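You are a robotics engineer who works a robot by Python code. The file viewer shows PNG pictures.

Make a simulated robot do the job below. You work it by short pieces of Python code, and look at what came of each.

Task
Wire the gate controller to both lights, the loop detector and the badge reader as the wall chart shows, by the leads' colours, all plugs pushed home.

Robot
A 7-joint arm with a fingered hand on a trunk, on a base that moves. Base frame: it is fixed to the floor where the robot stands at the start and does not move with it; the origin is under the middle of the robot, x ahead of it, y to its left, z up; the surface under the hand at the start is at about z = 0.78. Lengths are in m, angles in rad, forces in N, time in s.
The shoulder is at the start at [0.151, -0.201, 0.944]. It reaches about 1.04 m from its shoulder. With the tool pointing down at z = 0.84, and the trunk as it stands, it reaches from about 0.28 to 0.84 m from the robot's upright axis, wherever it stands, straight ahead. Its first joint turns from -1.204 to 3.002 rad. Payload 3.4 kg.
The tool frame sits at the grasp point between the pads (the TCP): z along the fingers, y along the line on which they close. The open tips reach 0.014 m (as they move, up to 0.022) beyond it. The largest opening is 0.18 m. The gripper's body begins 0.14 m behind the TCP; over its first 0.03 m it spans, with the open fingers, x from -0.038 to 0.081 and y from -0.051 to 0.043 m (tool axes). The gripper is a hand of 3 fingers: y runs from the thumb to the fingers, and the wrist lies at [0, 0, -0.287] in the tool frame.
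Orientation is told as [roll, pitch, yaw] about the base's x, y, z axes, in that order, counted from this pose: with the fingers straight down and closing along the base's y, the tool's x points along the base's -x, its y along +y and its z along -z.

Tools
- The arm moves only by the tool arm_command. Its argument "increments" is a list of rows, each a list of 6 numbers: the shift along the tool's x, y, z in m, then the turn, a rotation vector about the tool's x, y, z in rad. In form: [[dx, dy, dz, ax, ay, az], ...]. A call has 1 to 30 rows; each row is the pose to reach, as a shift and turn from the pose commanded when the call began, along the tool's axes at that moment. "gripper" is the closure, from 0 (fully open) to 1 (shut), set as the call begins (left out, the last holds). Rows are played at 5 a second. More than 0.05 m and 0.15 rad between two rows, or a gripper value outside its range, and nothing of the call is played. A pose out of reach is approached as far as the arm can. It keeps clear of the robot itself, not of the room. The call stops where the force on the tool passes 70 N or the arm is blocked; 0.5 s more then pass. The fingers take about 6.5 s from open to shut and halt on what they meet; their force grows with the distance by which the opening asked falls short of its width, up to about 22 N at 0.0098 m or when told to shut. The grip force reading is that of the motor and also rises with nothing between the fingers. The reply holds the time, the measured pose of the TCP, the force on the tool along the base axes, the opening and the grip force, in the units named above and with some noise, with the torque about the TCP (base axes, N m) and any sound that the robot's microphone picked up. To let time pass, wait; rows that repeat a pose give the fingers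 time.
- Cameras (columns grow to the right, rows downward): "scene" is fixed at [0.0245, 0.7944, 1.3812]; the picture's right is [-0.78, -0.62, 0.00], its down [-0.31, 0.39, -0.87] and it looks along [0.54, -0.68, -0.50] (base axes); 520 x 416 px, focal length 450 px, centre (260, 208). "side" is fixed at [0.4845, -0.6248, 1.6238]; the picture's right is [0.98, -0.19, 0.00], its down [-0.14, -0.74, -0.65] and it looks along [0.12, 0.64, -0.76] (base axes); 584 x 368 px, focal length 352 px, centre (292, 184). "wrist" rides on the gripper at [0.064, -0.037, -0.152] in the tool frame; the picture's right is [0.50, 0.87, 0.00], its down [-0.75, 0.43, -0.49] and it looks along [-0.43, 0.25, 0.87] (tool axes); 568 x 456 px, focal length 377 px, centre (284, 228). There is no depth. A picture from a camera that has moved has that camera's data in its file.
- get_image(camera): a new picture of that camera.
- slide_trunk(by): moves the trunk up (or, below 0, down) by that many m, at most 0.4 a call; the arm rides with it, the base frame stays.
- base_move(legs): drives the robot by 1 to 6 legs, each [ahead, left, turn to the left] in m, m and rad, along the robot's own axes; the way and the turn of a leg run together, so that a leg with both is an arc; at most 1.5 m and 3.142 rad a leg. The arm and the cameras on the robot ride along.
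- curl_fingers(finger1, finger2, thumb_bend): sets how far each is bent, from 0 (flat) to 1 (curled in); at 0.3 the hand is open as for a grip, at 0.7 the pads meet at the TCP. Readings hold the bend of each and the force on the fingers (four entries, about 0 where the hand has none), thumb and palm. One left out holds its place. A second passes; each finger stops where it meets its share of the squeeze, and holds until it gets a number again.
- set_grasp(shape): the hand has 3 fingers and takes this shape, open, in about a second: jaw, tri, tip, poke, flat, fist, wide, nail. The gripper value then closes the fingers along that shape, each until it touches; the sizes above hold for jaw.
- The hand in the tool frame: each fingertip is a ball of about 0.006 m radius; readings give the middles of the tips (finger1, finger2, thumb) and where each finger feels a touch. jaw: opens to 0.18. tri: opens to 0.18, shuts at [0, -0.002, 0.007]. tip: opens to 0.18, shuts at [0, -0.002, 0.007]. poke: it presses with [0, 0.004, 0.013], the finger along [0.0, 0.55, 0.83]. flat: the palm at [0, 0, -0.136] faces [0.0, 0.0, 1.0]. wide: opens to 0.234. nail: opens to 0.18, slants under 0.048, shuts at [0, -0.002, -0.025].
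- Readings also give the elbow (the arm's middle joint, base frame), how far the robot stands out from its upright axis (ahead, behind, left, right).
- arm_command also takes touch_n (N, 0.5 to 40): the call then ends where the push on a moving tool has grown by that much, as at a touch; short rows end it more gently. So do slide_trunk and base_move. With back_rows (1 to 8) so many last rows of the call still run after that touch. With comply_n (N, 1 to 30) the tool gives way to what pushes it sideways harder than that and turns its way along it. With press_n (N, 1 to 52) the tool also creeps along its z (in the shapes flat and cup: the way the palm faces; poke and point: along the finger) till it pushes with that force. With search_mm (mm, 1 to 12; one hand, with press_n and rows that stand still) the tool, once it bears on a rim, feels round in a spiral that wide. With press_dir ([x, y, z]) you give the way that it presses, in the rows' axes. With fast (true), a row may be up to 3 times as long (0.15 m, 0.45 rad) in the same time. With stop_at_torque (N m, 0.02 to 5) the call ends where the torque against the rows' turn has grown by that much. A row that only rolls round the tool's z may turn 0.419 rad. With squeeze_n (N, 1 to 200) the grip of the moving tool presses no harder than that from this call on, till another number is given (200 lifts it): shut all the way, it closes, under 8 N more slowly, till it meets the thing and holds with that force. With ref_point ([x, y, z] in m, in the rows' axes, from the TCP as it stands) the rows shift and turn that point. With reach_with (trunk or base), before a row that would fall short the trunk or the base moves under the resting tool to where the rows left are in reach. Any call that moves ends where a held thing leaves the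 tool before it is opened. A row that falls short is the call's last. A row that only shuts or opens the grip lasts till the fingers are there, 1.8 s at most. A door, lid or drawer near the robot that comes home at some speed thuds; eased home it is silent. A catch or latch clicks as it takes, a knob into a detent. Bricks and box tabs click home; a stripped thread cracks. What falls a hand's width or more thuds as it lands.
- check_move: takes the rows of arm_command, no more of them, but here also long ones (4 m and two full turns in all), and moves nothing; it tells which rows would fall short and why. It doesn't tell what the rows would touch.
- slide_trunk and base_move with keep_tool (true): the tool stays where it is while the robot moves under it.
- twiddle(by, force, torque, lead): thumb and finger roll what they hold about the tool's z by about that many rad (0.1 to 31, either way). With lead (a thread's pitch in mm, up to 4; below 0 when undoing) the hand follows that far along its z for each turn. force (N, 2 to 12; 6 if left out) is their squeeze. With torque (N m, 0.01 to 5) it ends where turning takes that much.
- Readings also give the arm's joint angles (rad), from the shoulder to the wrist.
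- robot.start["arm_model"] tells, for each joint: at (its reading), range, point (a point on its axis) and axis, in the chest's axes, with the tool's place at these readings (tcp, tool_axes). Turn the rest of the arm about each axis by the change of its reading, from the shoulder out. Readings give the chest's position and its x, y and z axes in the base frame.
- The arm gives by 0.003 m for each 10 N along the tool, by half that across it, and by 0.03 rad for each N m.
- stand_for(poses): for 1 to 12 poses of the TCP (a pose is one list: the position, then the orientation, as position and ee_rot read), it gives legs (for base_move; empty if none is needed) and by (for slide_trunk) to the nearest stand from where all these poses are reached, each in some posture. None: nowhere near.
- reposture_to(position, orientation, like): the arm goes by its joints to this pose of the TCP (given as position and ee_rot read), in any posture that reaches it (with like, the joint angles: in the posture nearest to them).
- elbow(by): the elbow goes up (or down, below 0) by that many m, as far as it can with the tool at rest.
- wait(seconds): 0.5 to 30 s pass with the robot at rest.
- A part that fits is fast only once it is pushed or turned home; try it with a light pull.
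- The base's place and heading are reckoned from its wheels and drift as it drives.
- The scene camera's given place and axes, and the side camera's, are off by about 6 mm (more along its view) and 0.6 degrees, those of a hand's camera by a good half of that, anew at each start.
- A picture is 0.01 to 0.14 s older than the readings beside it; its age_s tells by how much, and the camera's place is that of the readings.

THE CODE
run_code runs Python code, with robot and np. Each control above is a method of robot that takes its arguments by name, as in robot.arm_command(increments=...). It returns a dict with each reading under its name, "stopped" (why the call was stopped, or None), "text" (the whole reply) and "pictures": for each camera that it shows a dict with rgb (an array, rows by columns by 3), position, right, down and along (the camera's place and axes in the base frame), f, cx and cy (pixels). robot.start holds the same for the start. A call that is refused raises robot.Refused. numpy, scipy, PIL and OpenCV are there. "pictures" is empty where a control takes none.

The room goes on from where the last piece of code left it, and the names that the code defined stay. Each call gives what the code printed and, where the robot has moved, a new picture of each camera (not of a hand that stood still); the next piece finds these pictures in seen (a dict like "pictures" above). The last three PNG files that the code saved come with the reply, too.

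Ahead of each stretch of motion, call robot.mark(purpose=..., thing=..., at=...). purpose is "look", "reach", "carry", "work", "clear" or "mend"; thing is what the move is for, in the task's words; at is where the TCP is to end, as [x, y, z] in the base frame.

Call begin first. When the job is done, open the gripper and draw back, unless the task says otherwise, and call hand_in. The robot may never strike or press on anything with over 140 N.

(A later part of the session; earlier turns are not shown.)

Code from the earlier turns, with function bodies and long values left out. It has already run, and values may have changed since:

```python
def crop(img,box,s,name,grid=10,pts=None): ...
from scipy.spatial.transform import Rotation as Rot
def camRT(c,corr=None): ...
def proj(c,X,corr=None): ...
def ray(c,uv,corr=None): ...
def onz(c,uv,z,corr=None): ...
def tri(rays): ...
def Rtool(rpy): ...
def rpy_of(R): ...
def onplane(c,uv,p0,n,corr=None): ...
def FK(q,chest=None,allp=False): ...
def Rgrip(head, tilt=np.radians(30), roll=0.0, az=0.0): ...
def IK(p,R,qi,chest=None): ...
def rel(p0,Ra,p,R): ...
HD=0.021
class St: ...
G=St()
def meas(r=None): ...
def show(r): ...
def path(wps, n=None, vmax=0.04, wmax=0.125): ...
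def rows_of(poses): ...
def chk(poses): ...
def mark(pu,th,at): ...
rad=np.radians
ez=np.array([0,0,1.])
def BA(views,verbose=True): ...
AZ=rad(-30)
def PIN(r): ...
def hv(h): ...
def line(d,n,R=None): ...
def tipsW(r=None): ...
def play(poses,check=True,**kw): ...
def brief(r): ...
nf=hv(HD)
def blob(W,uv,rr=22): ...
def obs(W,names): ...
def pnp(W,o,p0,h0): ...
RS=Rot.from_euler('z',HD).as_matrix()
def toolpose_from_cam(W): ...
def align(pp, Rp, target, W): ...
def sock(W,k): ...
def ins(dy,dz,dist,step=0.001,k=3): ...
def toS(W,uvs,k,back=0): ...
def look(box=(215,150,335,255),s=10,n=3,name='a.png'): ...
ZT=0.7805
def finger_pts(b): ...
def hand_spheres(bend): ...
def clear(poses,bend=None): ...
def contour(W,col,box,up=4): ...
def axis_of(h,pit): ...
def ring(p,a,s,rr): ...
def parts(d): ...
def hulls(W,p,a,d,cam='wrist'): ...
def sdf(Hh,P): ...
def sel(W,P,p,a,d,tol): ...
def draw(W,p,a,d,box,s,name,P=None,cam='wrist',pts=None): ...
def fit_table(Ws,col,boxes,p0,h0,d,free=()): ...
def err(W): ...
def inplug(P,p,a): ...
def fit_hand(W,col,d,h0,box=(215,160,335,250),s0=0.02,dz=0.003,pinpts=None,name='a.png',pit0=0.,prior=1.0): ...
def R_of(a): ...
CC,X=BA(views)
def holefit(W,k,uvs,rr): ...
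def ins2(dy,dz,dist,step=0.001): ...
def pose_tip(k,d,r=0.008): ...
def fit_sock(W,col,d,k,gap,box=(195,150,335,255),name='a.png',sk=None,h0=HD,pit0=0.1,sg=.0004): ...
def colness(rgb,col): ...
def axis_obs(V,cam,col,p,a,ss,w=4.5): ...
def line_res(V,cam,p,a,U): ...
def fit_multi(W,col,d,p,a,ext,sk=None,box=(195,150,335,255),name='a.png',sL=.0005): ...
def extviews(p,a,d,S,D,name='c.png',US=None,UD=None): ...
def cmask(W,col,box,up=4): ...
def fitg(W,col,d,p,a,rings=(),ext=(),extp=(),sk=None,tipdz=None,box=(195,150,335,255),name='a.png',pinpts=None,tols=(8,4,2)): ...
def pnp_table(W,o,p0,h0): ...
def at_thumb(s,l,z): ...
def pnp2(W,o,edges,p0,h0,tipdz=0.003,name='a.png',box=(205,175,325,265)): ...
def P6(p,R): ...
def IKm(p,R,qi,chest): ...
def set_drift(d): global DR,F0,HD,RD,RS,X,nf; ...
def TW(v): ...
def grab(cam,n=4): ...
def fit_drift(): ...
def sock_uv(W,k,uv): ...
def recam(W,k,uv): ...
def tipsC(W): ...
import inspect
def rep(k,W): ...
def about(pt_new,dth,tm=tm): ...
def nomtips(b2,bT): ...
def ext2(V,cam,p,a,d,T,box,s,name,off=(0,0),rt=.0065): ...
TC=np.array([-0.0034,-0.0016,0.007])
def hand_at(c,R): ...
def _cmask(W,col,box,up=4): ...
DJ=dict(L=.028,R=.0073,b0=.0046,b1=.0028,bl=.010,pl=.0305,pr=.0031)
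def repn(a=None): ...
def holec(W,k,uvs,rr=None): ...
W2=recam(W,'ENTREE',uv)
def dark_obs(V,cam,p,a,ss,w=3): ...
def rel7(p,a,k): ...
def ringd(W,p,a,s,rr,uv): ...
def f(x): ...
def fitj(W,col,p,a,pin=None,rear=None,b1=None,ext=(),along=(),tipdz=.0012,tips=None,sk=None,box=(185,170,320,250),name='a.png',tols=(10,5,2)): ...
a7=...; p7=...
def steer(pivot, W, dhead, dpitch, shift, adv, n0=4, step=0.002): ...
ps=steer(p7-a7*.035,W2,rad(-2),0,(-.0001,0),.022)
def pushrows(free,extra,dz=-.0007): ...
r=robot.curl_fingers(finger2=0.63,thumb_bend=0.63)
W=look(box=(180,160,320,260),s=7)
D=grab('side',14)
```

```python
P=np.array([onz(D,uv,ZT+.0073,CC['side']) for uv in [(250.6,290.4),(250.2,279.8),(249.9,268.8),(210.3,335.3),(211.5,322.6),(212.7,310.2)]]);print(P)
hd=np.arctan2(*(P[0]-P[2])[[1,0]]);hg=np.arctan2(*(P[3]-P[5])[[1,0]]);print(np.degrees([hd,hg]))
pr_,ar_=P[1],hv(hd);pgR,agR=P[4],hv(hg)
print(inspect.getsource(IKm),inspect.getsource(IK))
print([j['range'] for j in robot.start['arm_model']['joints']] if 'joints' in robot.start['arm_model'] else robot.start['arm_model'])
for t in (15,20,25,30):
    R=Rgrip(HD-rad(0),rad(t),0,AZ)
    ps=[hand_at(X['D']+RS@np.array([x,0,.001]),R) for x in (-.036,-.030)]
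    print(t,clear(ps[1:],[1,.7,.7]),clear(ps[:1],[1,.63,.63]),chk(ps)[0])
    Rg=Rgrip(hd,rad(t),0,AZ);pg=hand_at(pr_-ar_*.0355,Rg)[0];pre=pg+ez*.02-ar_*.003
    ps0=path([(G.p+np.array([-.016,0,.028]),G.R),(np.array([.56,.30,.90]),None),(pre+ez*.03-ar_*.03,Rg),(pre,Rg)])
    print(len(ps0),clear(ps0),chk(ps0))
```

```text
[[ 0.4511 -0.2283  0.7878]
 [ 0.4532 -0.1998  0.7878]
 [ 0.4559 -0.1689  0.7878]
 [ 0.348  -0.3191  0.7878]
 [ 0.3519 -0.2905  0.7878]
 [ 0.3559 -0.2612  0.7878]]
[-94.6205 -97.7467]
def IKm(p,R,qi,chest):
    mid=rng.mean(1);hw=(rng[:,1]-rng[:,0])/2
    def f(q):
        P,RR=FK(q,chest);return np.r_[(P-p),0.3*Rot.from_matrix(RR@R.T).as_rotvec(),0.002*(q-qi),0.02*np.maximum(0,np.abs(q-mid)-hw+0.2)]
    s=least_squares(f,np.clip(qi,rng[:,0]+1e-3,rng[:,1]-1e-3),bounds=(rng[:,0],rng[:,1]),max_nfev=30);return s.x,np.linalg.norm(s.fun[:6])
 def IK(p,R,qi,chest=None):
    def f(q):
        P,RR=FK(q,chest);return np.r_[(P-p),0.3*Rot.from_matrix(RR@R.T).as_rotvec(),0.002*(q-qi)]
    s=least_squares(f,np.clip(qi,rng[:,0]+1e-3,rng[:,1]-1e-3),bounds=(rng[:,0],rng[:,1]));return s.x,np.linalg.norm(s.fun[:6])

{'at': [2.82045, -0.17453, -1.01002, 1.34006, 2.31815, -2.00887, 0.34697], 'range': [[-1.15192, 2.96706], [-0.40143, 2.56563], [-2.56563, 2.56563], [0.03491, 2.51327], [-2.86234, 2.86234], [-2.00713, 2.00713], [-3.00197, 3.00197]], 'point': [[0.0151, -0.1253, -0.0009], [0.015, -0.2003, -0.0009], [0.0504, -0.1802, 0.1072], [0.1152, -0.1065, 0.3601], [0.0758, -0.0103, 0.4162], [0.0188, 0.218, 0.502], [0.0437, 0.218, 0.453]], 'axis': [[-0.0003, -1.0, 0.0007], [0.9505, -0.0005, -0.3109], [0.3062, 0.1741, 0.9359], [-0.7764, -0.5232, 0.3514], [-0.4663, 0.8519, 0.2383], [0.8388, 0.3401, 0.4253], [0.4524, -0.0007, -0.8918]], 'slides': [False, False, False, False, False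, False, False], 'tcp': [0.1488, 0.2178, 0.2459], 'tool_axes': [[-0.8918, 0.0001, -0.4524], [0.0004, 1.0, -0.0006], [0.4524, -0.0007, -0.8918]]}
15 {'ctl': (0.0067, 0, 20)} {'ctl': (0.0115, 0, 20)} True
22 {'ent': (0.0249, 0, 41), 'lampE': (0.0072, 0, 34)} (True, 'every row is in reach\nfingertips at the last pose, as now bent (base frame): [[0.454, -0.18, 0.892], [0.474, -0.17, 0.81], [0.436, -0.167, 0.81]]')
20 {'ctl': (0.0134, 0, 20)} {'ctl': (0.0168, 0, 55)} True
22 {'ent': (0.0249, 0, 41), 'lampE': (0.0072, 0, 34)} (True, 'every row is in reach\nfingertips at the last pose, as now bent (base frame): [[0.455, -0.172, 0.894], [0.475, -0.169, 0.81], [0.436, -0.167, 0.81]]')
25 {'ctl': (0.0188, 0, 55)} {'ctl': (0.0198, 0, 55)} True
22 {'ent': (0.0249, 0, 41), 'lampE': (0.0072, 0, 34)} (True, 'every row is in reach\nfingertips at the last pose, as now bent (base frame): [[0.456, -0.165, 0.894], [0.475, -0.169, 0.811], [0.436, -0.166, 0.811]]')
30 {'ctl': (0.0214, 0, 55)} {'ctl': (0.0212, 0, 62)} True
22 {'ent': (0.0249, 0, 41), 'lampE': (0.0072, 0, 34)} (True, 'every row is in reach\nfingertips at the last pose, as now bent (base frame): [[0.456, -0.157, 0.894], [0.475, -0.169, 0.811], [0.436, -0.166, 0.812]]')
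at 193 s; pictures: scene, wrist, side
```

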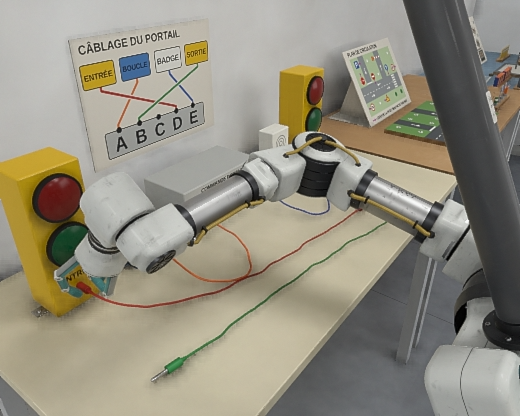

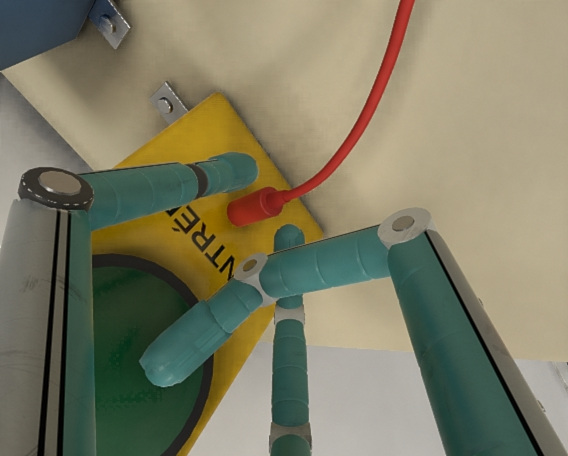

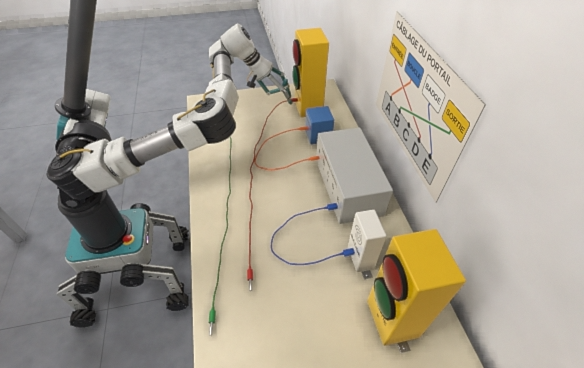

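```python
def chain(ps,wps,**k):
    p,R=G.p,G.R;G.p,G.R=ps[-1]
    try: return path(wps,**k)
    finally: G.p,G.R=p,R
t=33
Rg=Rgrip(hd,rad(t),0,AZ);pg=hand_at(pr_-ar_*.0355,Rg)[0];pre=pg+ez*.018-ar_*.003
ps0=path([(G.p+np.array([-.020,0,.028]),G.R),(np.array([.56,.30,.90]),None),(pre+ez*.03-ar_*.03,Rg),(pre,Rg)])
R1=Rgrip(HD-rad(4),rad(t),0,AZ);p1=hand_at(X['D']+RS@np.array([-.078,0,.002]),R1)[0]
ps1=chain(ps0,[(pg+ez*.03,Rg),(p1-nf*.02+ez*.01,R1),(p1,R1),(p1+nf*.05,R1)])
print(clear(ps0),clear(ps1),chk(ps0+ps1))
def sim(ps):
    q=np.array(G.last['joint angles']);ch=(np.array(G.last['chest position']),np.array(G.last['chest axes']))
    for p,R in ps:
        q,e=IKm(p,R,q,None);print(p,q.round(2),round(e,4))
sim((ps0+ps1)[::2])
```

```text
{'ent': (0.026, 0, 41), 'lampE': (0.0084, 0, 34)} {'ctl': (0.0121, 17, 41)} (True, 'every row is in reach\nfingertips at the last pose, as now bent (base frame): [[0.687, 0.012, 0.913], [0.702, 0.03, 0.83], [0.701, -0.009, 0.831]]')
[0.6642 0.4835 0.8392] [ 2.38 -0.4  -1.63  1.35  1.31 -1.36 -0.26] 0.1089
[0.6322 0.4715 0.8707] [ 2.5  -0.4  -1.6   1.39  1.44 -1.42 -0.15] 0.1103
[0.5982 0.4058 0.8897] [ 2.6  -0.4  -1.57  1.42  1.59 -1.57  0.03] 0.0819
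[0.5719 0.3344 0.8987] [ 2.65 -0.4  -1.54  1.43  1.71 -1.73  0.18] 0.0458
[0.5475 0.2618 0.8993] [ 2.66 -0.4  -1.53  1.44  1.82 -1.88  0.37] 0.0101
[0.526  0.1883 0.8952] [ 2.78 -0.3  -1.61  1.61  2.03 -1.83  0.56] 0.0002
[0.5067 0.1145 0.8882] [ 2.79 -0.15 -1.62  1.81  2.13 -1.83  0.76] 0.0
[0.4891 0.0405 0.8786] [ 2.78  0.01 -1.63  1.98  2.2  -1.83  0.93] 0.0
[ 0.4735 -0.0334  0.8656] [ 2.78  0.17 -1.67  2.14  2.26 -1.82  1.09] 0.0
[ 0.4611 -0.1062  0.8466] [ 2.77  0.34 -1.74  2.26  2.3  -1.81  1.23] 0.0
[ 0.4569 -0.1478  0.8184] [ 2.77  0.44 -1.83  2.35  2.25 -1.76  1.26] 0.0001
[ 0.4563 -0.1572  0.8204] [ 2.77  0.47 -1.83  2.37  2.25 -1.77  1.25] 0.0001
[ 0.4593 -0.1523  0.8261] [ 2.77  0.47 -1.78  2.41  2.2  -1.78  1.15] 0.0002
[ 0.4727 -0.1303  0.8311] [ 2.77  0.43 -1.73  2.45  2.12 -1.77  0.99] 0.0002
[ 0.4948 -0.0973  0.8348] [ 2.77  0.38 -1.72  2.45  2.01 -1.73  0.81] 0.0002
[ 0.523  -0.06    0.8374] [ 2.77  0.35 -1.73  2.43  1.88 -1.67  0.6 ] 0.0002
[ 0.5551 -0.0251  0.839 ] [ 2.75  0.34 -1.76  2.4   1.74 -1.59  0.37] 0.0002
[0.5884 0.0006 0.8397] [ 2.71  0.38 -1.78  2.38  1.59 -1.51  0.12] 0.0001
[0.6241 0.0104 0.8375] [ 2.65  0.46 -1.8   2.36  1.45 -1.42 -0.15] 0.0001
[0.6772 0.0114 0.83  ] [ 2.6   0.45 -1.85  2.22  1.4  -1.38 -0.26] 0.0
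at 193 s; pictures: scene, wrist, side
```

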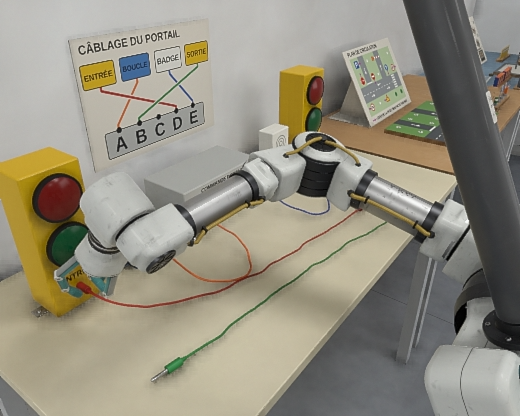

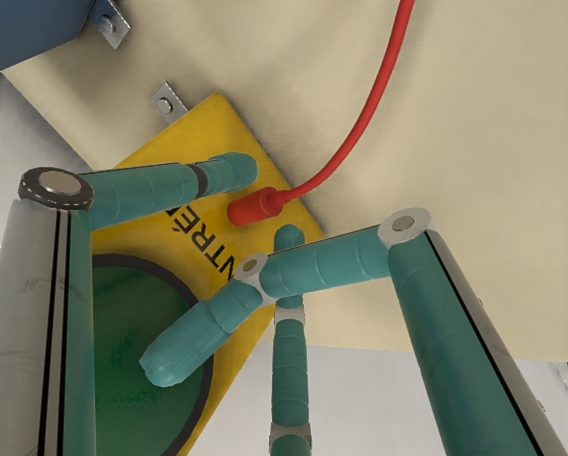

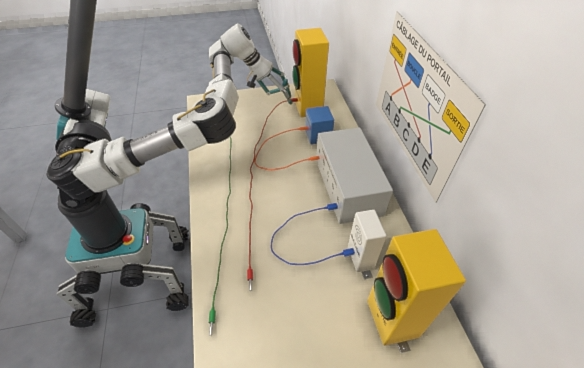

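```python
def sim(ps,off=(0,0,0)):
    q=np.array(G.last['joint angles']);ch=(np.array(G.last['chest position'])+off,np.array(G.last['chest axes']).T)
    for p,R in ps:
        q,e=IKm(p,R,q,ch);print(p,q.round(2),round(e,4),'elbow',FK(q,ch,True)[2][3])
mark('reach','red lead, right plug',pg)
r=play(ps0);brief(r)
W=look(box=(190,120,370,270),s=6.5,n=5,name='b.png')
p6,a6,DJ2,Q=fit_table([W],'r',[(200,130,360,260)],pr_,hd,DJ)
draw(W,p6,a6,DJ2,(190,120,370,270),6.5,'a.png',Q);print(err(W),pr_)
```

```text
t 198.3 stop None p [0.4565, -0.1539, 0.8076] rpy [-0.311, -0.489, -1.05] F [0.7, 0.1, -0.3] M [-0.02, 0.03, 0.0] 
  ff [0.0, 0.0, 0.0, 0.1, 0.1, 0.0] bend [1.0, 0.63, 0.63] tips [[-0.0189, 0.0113, 0.0068], [0.0003, -0.0232, 0.0069]] q [2.775, 1.164, -2.131, 2.211, 1.546, -2.004, 0.452]
[ 0.4517 -0.1953] head -94.43527308603942 {} rms 0.44104450868148243
[ 0.0009 -0.0001  0.0021] [ 0.4532 -0.1998  0.7878]
at 198 s; pictures: scene, wrist, side, b.png, a.png
```

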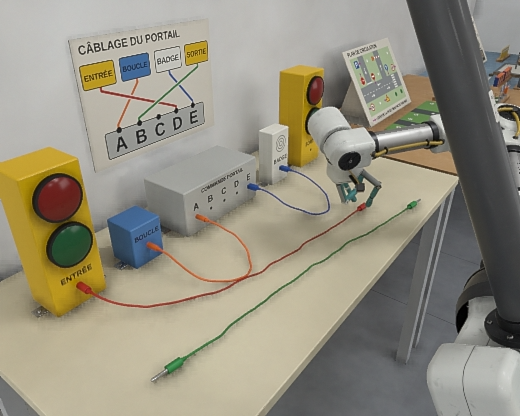

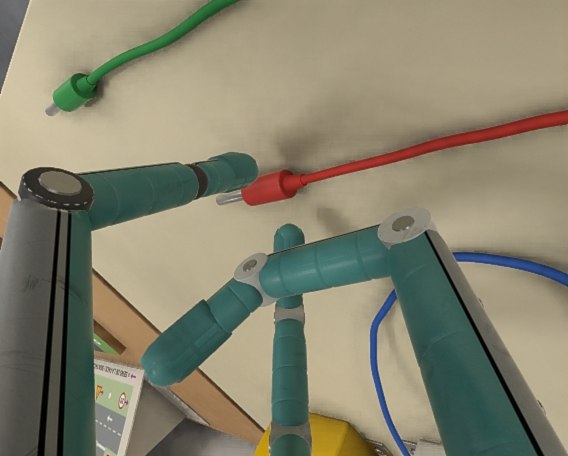

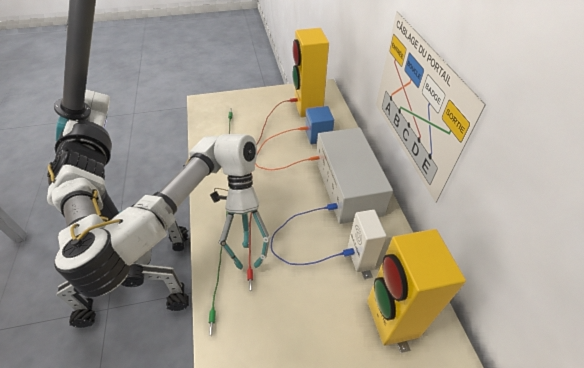

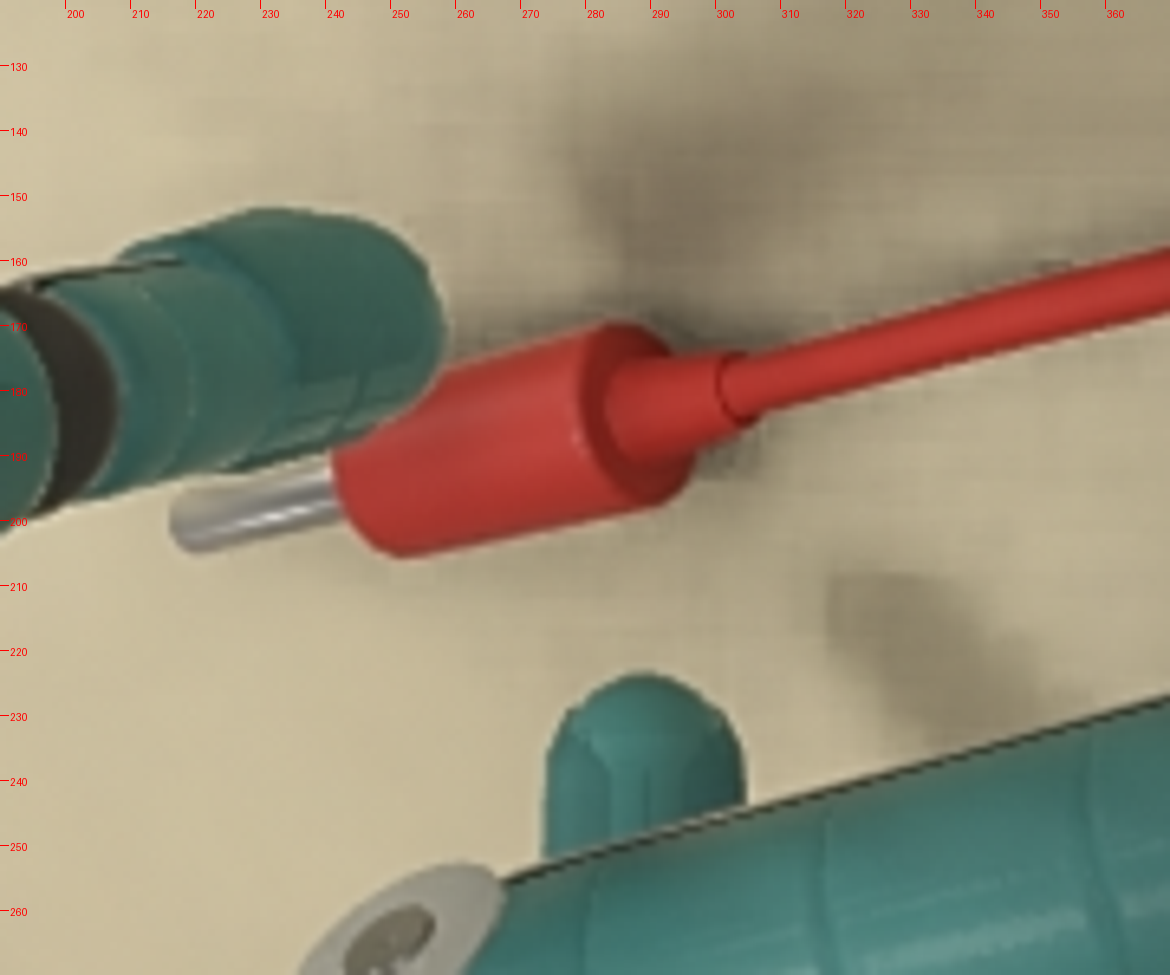

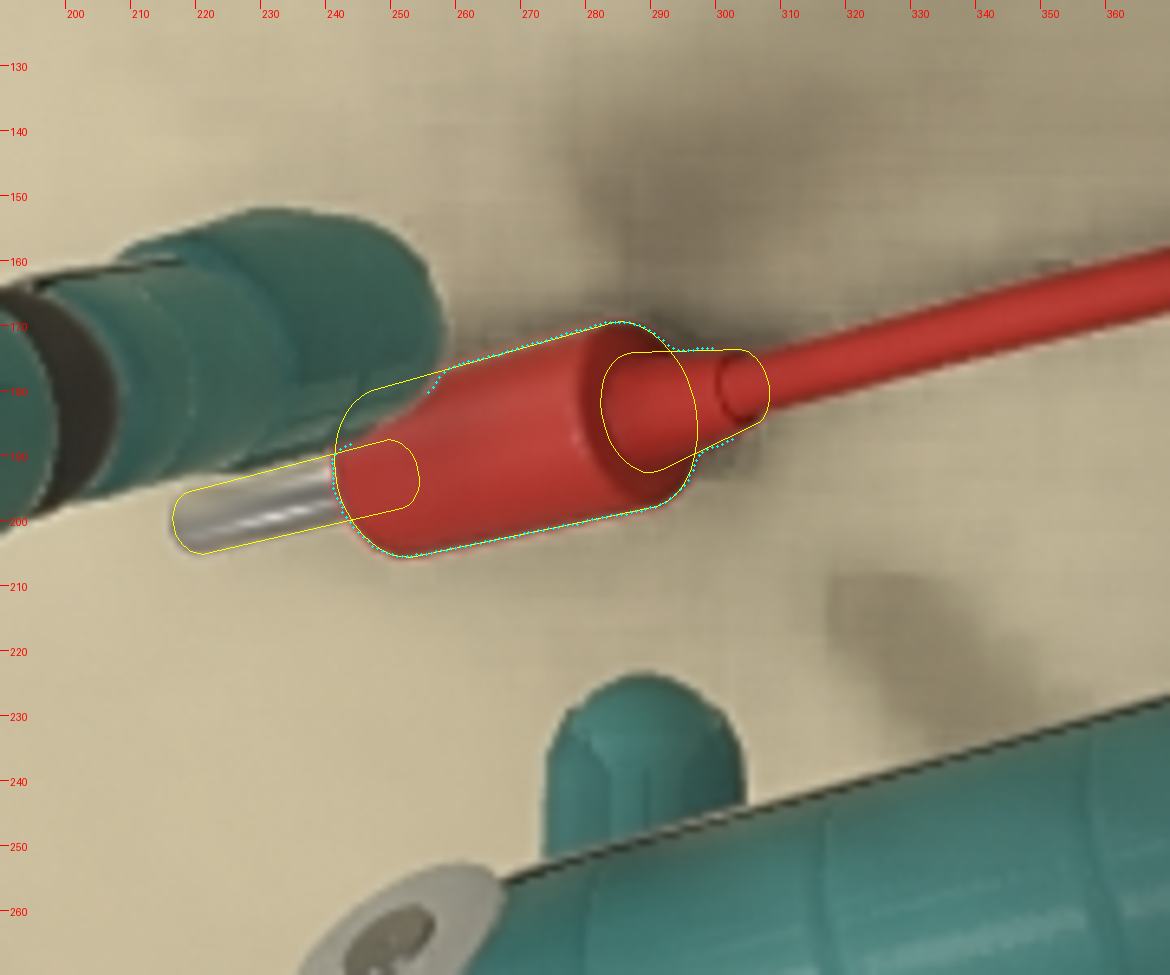

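```python
def descend(W,p,a,col,t=33,n=4):
    h=np.arctan2(a[1],a[0]);Rg=Rgrip(h,rad(t),0,AZ)
    cg=p-a*.0357;cg[2]=.7882
    pg=cg-Rg@TC+(G.p-toolpose_from_cam(W)[0])*np.array([1,1,0])+err(W)*ez
    print(pg,pg-G.p)
    r=play(path([(pg,Rg)],n=n),touch_n=6);brief(r)
    W=look(box=(170,140,335,265),s=7,n=5,name='a.png')
    p,a,d,Q=fit_table([W],col,[(180,130,360,260)],p,h,DJ)
    draw(W,p,a,d,(170,140,335,265),7,'a.png',Q)
    pm,Rm=toolpose_from_cam(W);print(inplug(tipsC(W),p,a),'closed',inplug(pm+Rm@TC,p,a),(pm+Rm@TC)[2],(meas()[0]+meas()[1]@TC)[2],'b0',proj(W,p-a*DJ['L'],CC['wrist']))
    return W,p,a
W,p6,a6=descend(W,p6,a6,'r')
```

```text
[ 0.4564 -0.1525  0.7942] [-0.0002  0.002  -0.0155]
t 199.6 stop None p [0.4562, -0.1525, 0.7929] rpy [-0.311, -0.49, -1.047] F [-0.3, -0.8, 0.0] M [0.02, 0.01, -0.01] 
  ff [0.0, 0.1, 0.0, 0.0, 0.1, 0.1] bend [1.0, 0.63, 0.63] tips [[-0.0189, 0.0113, 0.0068], [0.0003, -0.0232, 0.0069]] q [2.744, 1.166, -2.14, 2.225, 1.524, -1.983, 0.475]
[ 0.4534 -0.1968] head -94.45040974535549 {} rms 0.2914308448165468
[[-0.0313  0.0188  0.0048]
 [-0.0307 -0.0207  0.005 ]] closed [-0.037  -0.0001  0.0008] 0.7884750495713739 0.7890520941345146 b0 [269.6587 203.6881]
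at 200 s; pictures: scene, wrist, side, a.png
```

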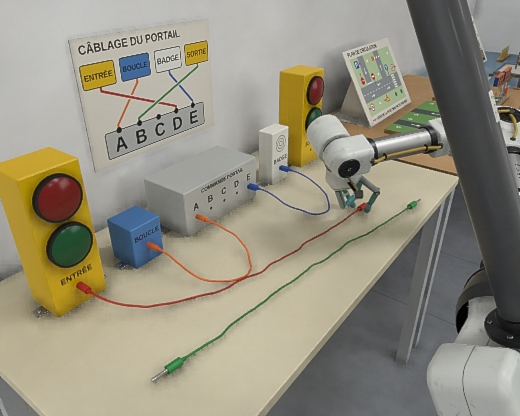

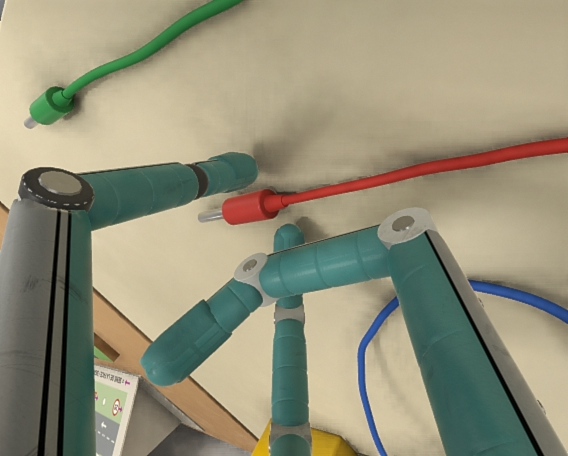

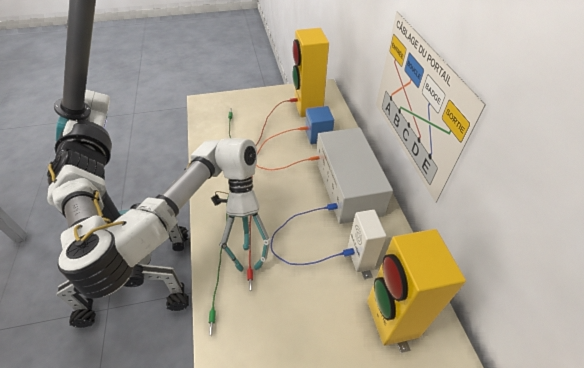

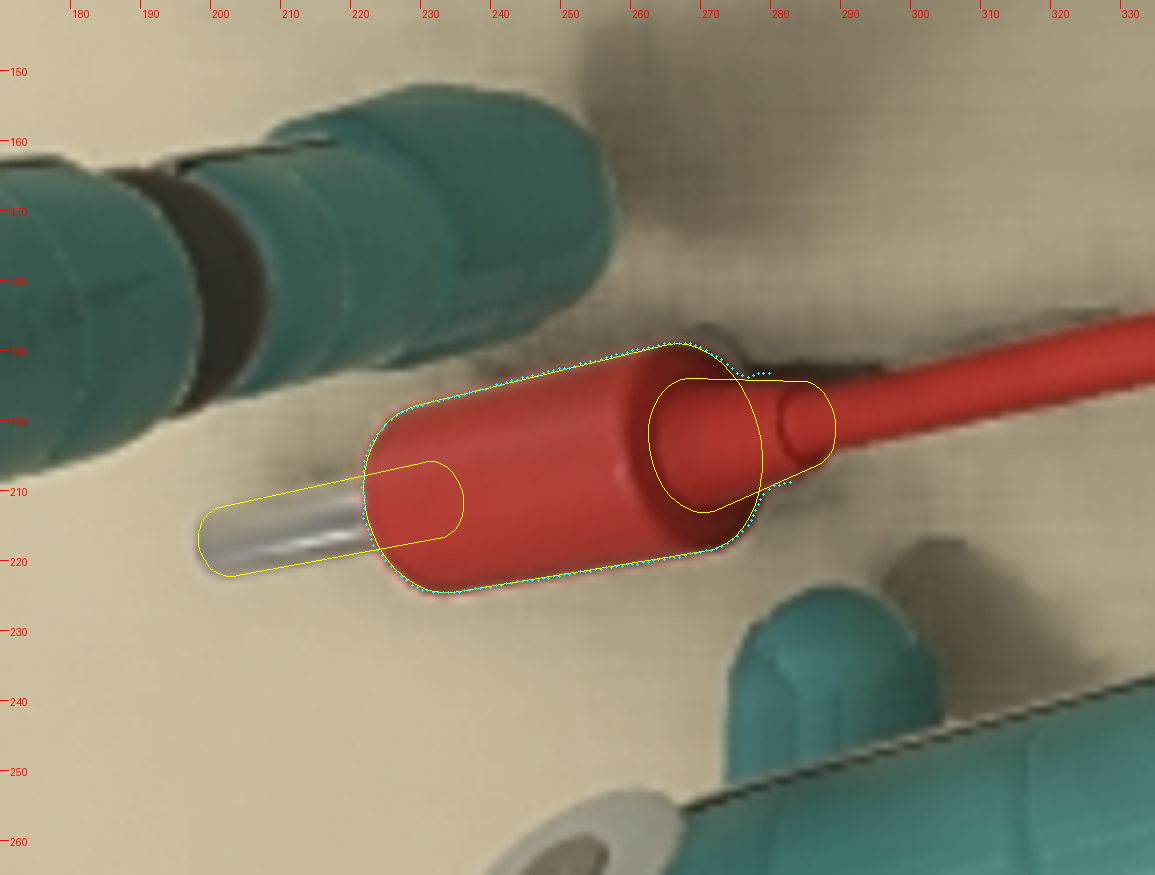

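```python
r=play(line(a6*.0019-ez*.0005,1))
r=robot.curl_fingers(finger2=0.71,thumb_bend=0.705);G.last=r;brief(r)
W=look(box=(170,140,335,265),s=7,n=5,name='a.png');repn(a6)
```

```text
t 201.5 stop None p [0.4559, -0.1533, 0.7923] rpy [-0.311, -0.492, -1.047] F [-0.9, 0.4, 2.1] M [-0.01, -0.03, -0.01] 
  ff [0.0, 9.7, 0.0, 0.0, 10.3, 0.0] bend [1.0, 0.7, 0.7] tips [[-0.0047, 0.006, 0.0064], [0.0004, -0.0063, 0.0074]] q [2.744, 1.171, -2.14, 2.225, 1.518, -1.984, 0.468]
   mean force : [-0.27, 0.18, 1.04]
   touch : [None, [-0.0037, 0.0024, 0.0088], [-0.0022, -0.0031, 0.0094]]
sep 0.013352902306240352 z [0.7875 0.7876] [array([ 2.1, -3.6, -1.5]), array([ 1.6,  4.1, -1.3])]
at 202 s; pictures: scene, wrist, side, a.png
```

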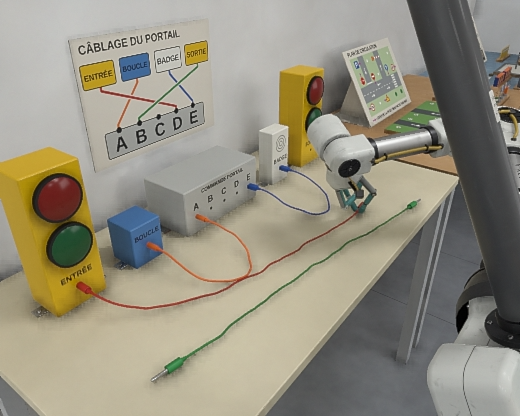

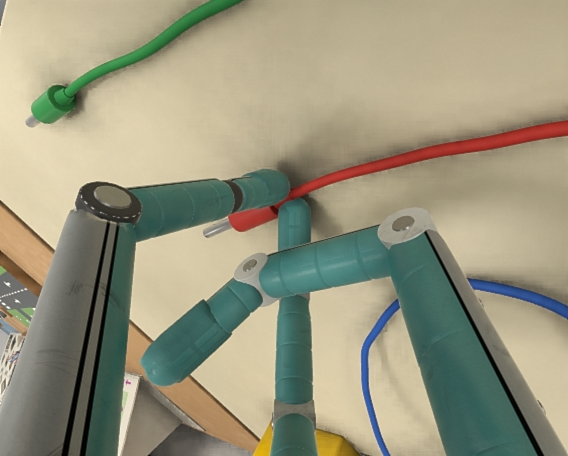

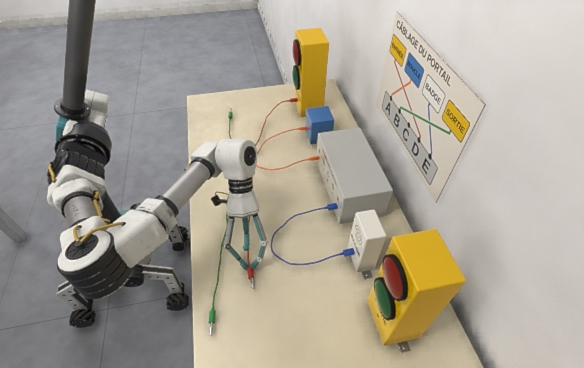

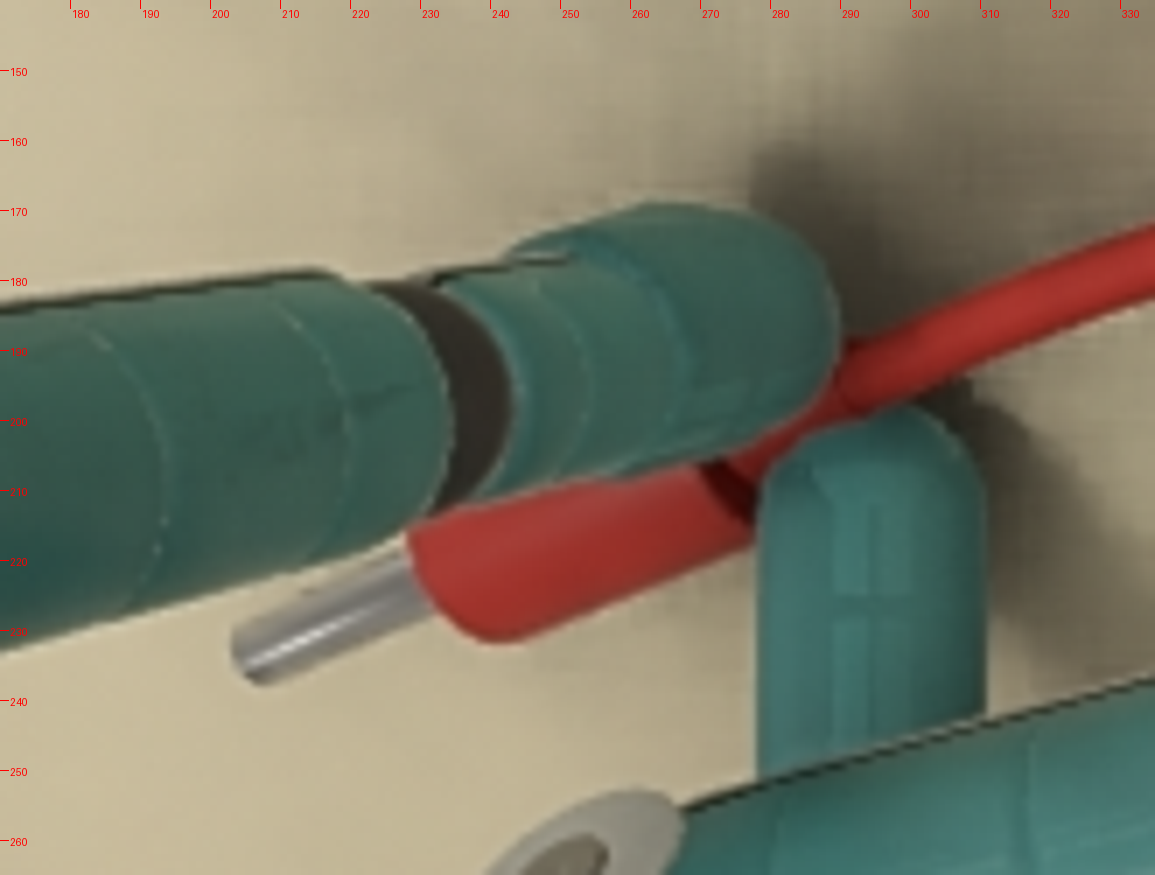

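```python
R1=Rgrip(HD-rad(8),rad(31),0,AZ);p1=hand_at(X['D']+RS@np.array([-.078,0,.002]),R1)[0]
ps=path([(G.p+ez*.022+np.array([.003,0.002,0]),G.R),(np.array([.53,-.07,.858]),None),(p1-nf*.02+ez*.006,R1),(p1,R1)],wmax=.11)
print(len(ps),clear(ps))
mark('carry','red plug to socket D',p1)
r=play(ps);brief(r)
W=look(box=(175,170,320,260),s=8.5,n=10,name='a.png');repn()
S=grab('scene',10);D=grab('side',14)
def extcrops(k):
    c=proj(S,X[k],CC['scene']);print('scene',c);c=c.astype(int);crop(S,(c[0]-15,c[1]-15,c[0]+40,c[1]+25),20,'b.png',grid=5)
    c=proj(D,X[k],CC['side']);print('side',c);c=c.astype(int);crop(D,(c[0]-35,c[1]-14,c[0]+10,c[1]+16),24,'c.png',grid=5)
    print('wrist',proj(W,X[k],CC['wrist']))
extcrops('D')
```

```text
18 {}
t 205.6 stop None p [0.641, 0.013, 0.8317] rpy [-0.294, -0.462, 0.475] F [0.2, 0.2, -0.3] M [-0.03, 0.0, -0.03] 
  ff [0.0, 9.8, 0.0, 0.0, 9.3, 0.0] bend [1.0, 0.7, 0.7] tips [[-0.0047, 0.006, 0.0064], [-0.0001, -0.0057, 0.0086]] q [2.567, 1.091, -1.874, 2.128, 1.358, -1.361, -0.929]
   touch : [None, [-0.0034, 0.0027, 0.0081], [-0.0017, -0.0028, 0.009]]
sep 0.012762836675285 z [0.8268 0.8259] [array([ 0.8, -3.7, -1.2]), array([ 0.6,  3.3, -0.4])]
scene [237.0198 192.9773]
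side [332.2045 192.8481]
wrist [197.125  234.6943]
at 206 s; pictures: scene, wrist, side, a.png, b.png, c.png
```

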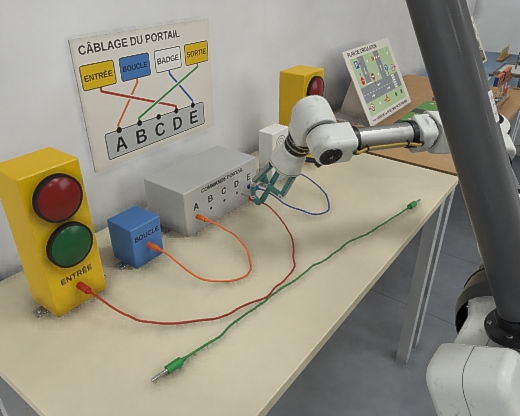

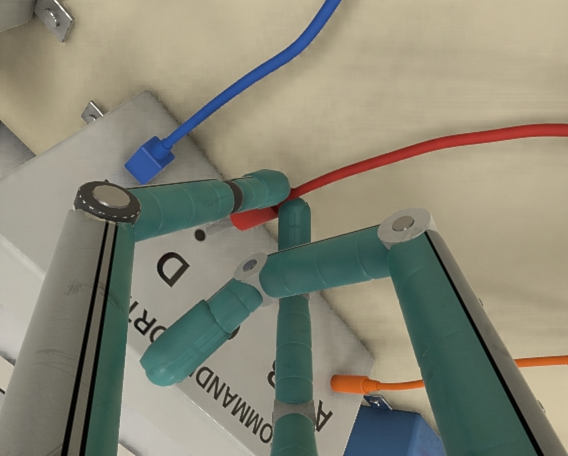

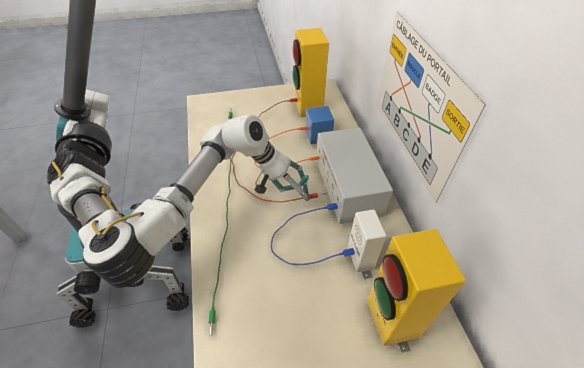

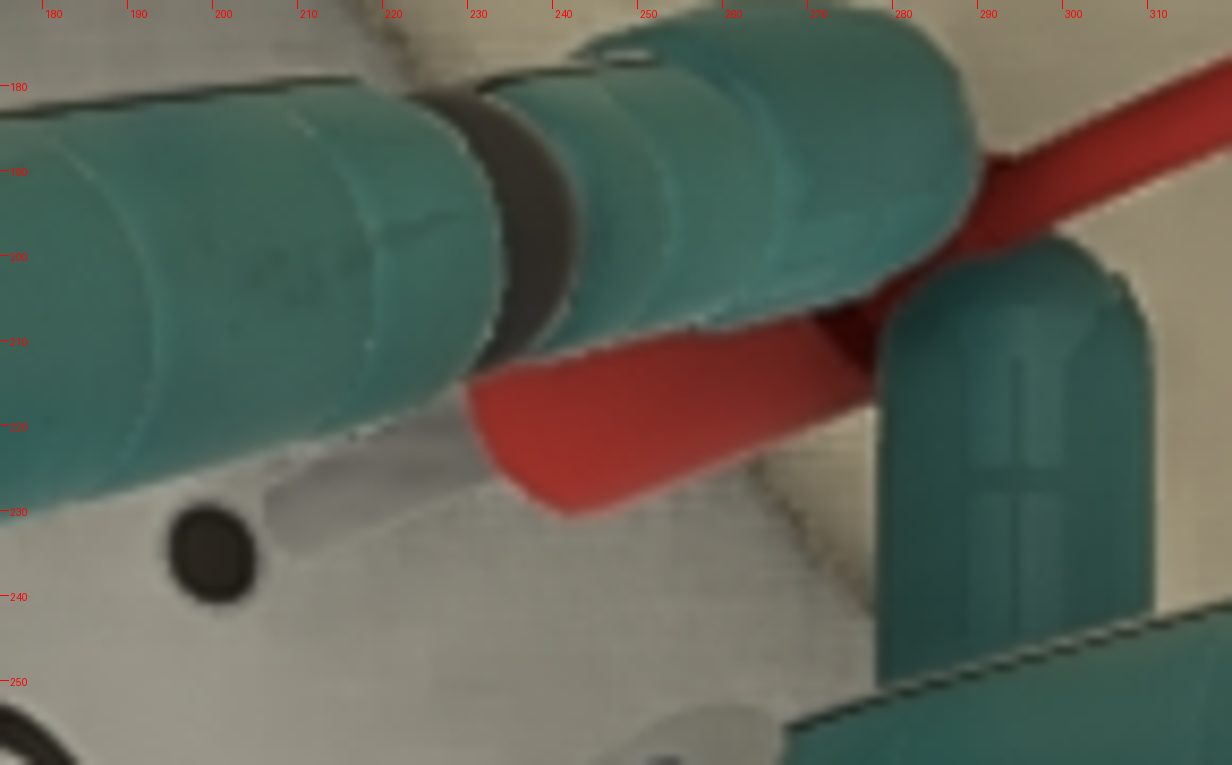

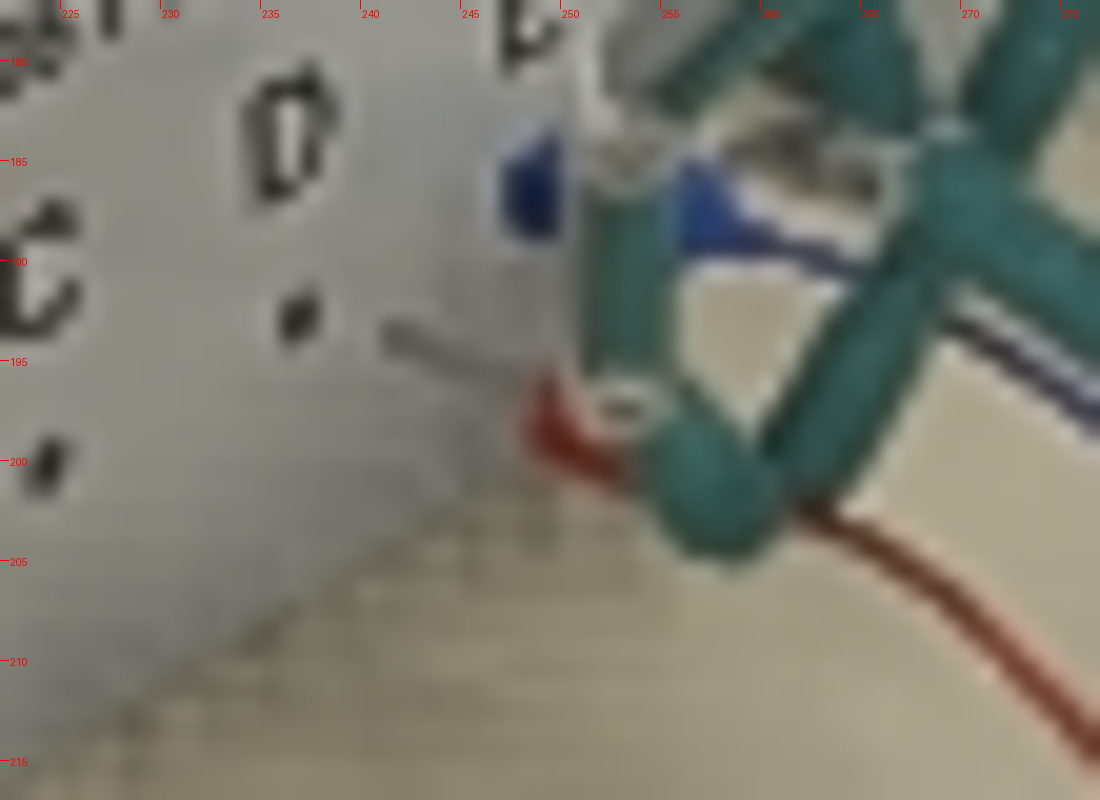

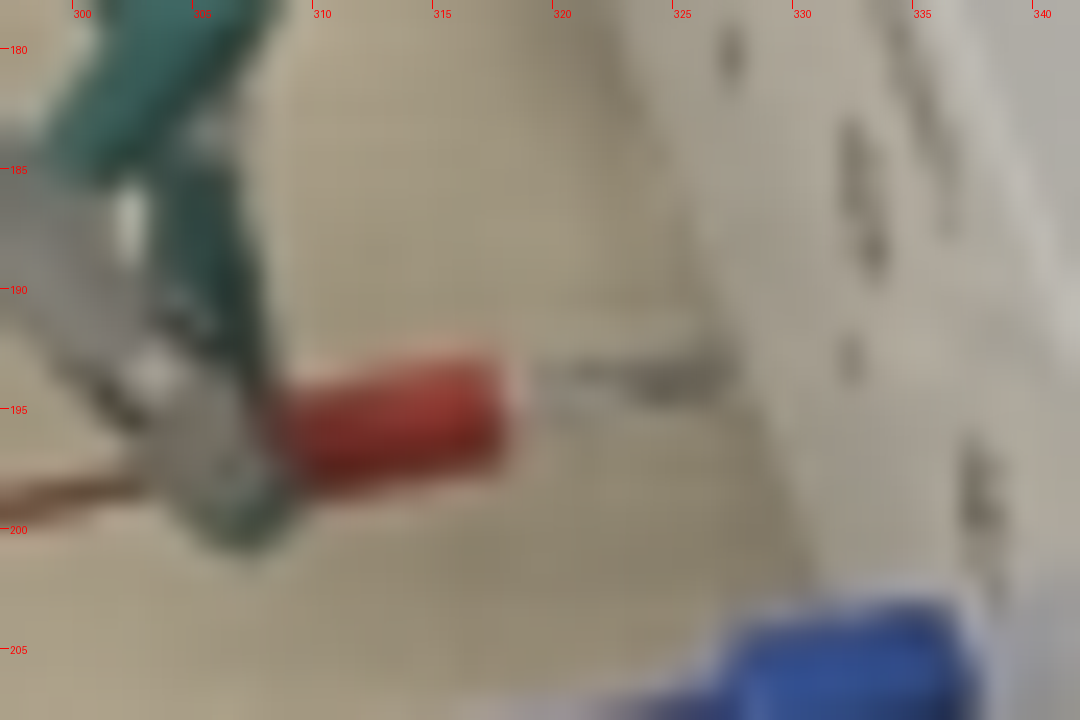

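```python
W2=recam(W,'D',(200.1,235.1))
p7=X['D']+RS@np.array([-.043,0,0]);a7=axis_of(HD,0)
UD=np.r_[[(326.5,193.55),(324.5,193.9)],axis_obs(D,'side','r',p7,a7,[-.006,-.012,-.018],w=5)]-[.2,.15];print(UD)
US=np.array([(242,194.0),(244.5,195.2)])+[.1,.1]
pin=[(208.5,226.3),(206.3,228.5),(206.5,231.5),(209,235),(212,235.1),(216,233.2),(222,230.8),(230,227.3),(214,223.8)]
p7,a7=fitj(W2,'r',p7,a7,pin=pin,rear=[(270.3,207.3),(273,211),(276.5,213.8)],ext=[(D,'side',UD),(S,'scene',US)],along=[(D,'side',DJ['pl'],(327.6,193.3)),(D,'side',0,(317.9,195))],tips=-.035,tipdz=.0018)
rel7(p7,a7,'D');extviews(p7,a7,DJ,S,D,UD=UD,US=US)
```

```text
cam shift [ 0.0009 -0.0013  0.0008]
[[326.3    193.4   ]
 [324.3    193.75  ]
 [315.963  195.3053]
 [313.9948 195.6911]
 [312.0254 196.0896]]
front [0.6801 0.0105 0.8248] head,pitch [0.06   4.5714] sd [0.0005 0.0002 0.0003 0.0046 0.005 ] res [-1.1 -0.  -0.1  0.4 -0.6 -1.2 -0.9 -1.2 -1.1 -0.5 -0.4 -0.3  0.6  0.7  1.   1.   1.   1.3  1.4 -0.8  0.6  0.5  1.4 -0.3] 
 tips [[-0.036   0.0068  0.0037]
 [-0.0348 -0.0058  0.0027]]
tip [-0.0156 -0.0013  0.0029] front [-0.0432 -0.0008  0.0007] boot [-0.078  -0.0001 -0.0021] dhead -1.1102338154610503
at 206 s; pictures: a.png, c.png
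```

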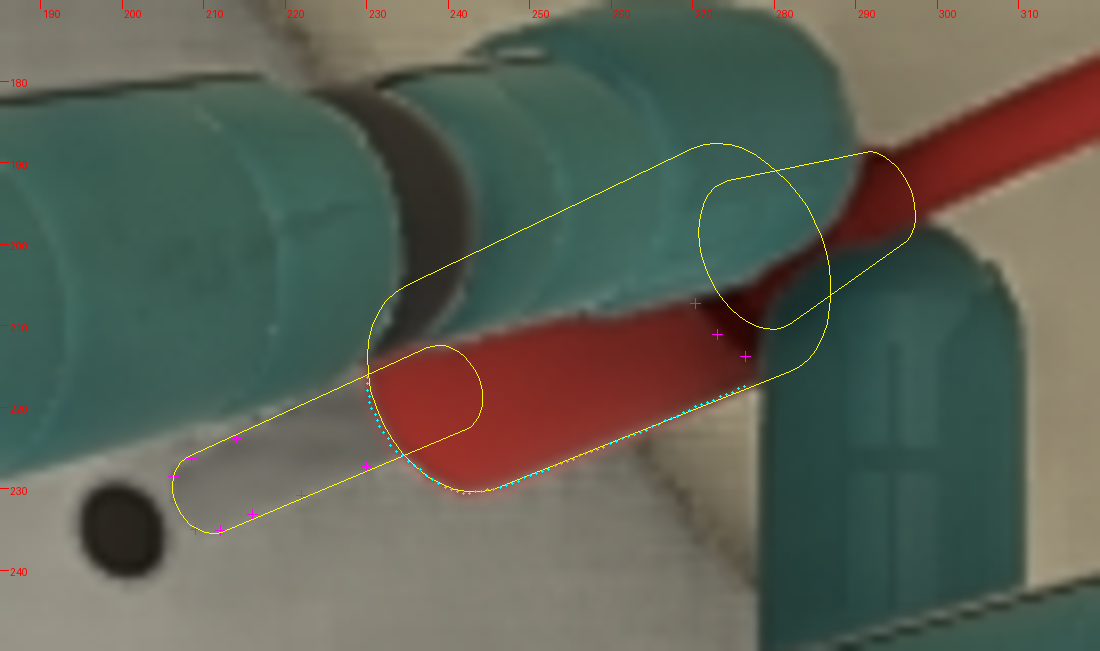

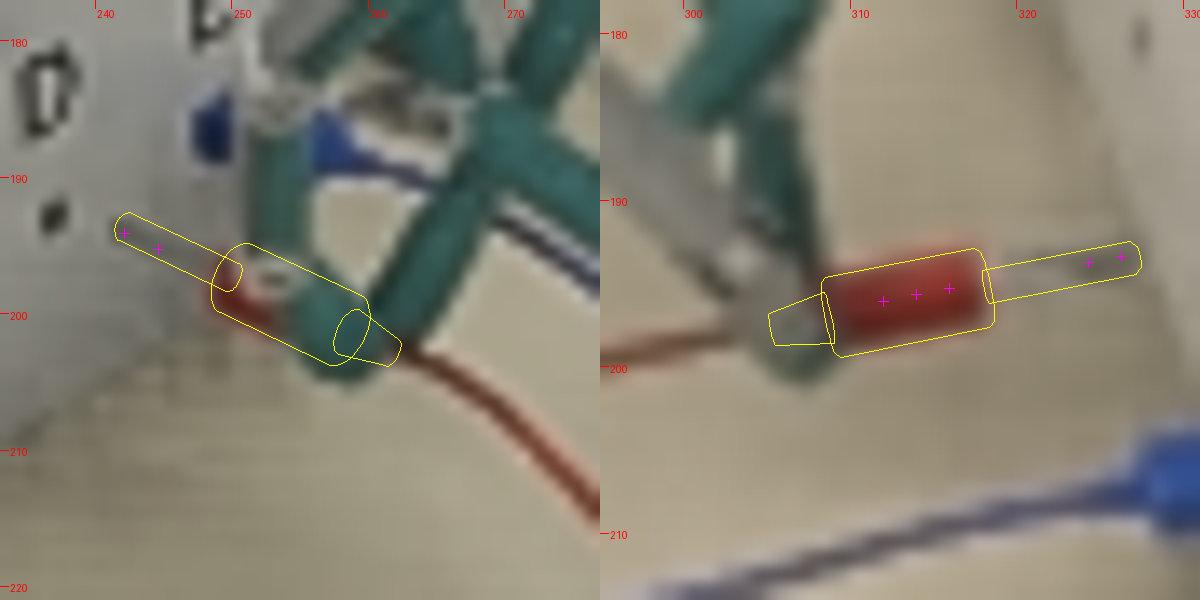

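```python
ps=steer(p7-a7*.035,W2,rad(0.9),rad(-4.1),(0,0.002),.022)
mark('work','red plug into socket D',ps[-1][0]+nf*.02)
r=play(ps,touch_n=3);brief(r)
W=look(box=(180,160,320,260),s=8.5,n=5,name='a.png');rep('D',W)
S=grab('scene',6);D=grab('side',6);extcrops('D')
```

```text
t 208.4 stop None p [0.6622, 0.0118, 0.8323] rpy [-0.259, -0.403, 0.478] F [0.1, 0.1, -0.1] M [0.0, 0.03, -0.01] 
  ff [0.1, 10.3, 0.1, 0.0, 8.6, 0.1] bend [1.0, 0.7, 0.7] tips [[-0.0047, 0.006, 0.0064], [-0.0001, -0.0057, 0.0086]] q [2.552, 1.016, -1.855, 1.988, 1.45, -1.377, -1.026]
   touch : [None, [-0.0042, 0.0027, 0.0092], [-0.0009, -0.0032, 0.0086]]
tips [[-0.0563  0.0079  0.0029]
 [-0.0552 -0.0048  0.0019]] [[-0.0581  0.0069  0.0023]
 [-0.0569 -0.0058  0.0013]] sep 0.012762836675285
 n 1 [ 0.002  -0.0034 -0.0019] at [-0.0543  0.0045  0.001 ]
 n 2 [-0.0002  0.0026 -0.0003] at [-0.0553 -0.0022  0.0016]
scene [237.0198 192.9773]
side [332.2045 192.8481]
wrist [214.6011 229.5431]
at 208 s; pictures: scene, wrist, side, a.png, b.png, c.png
```

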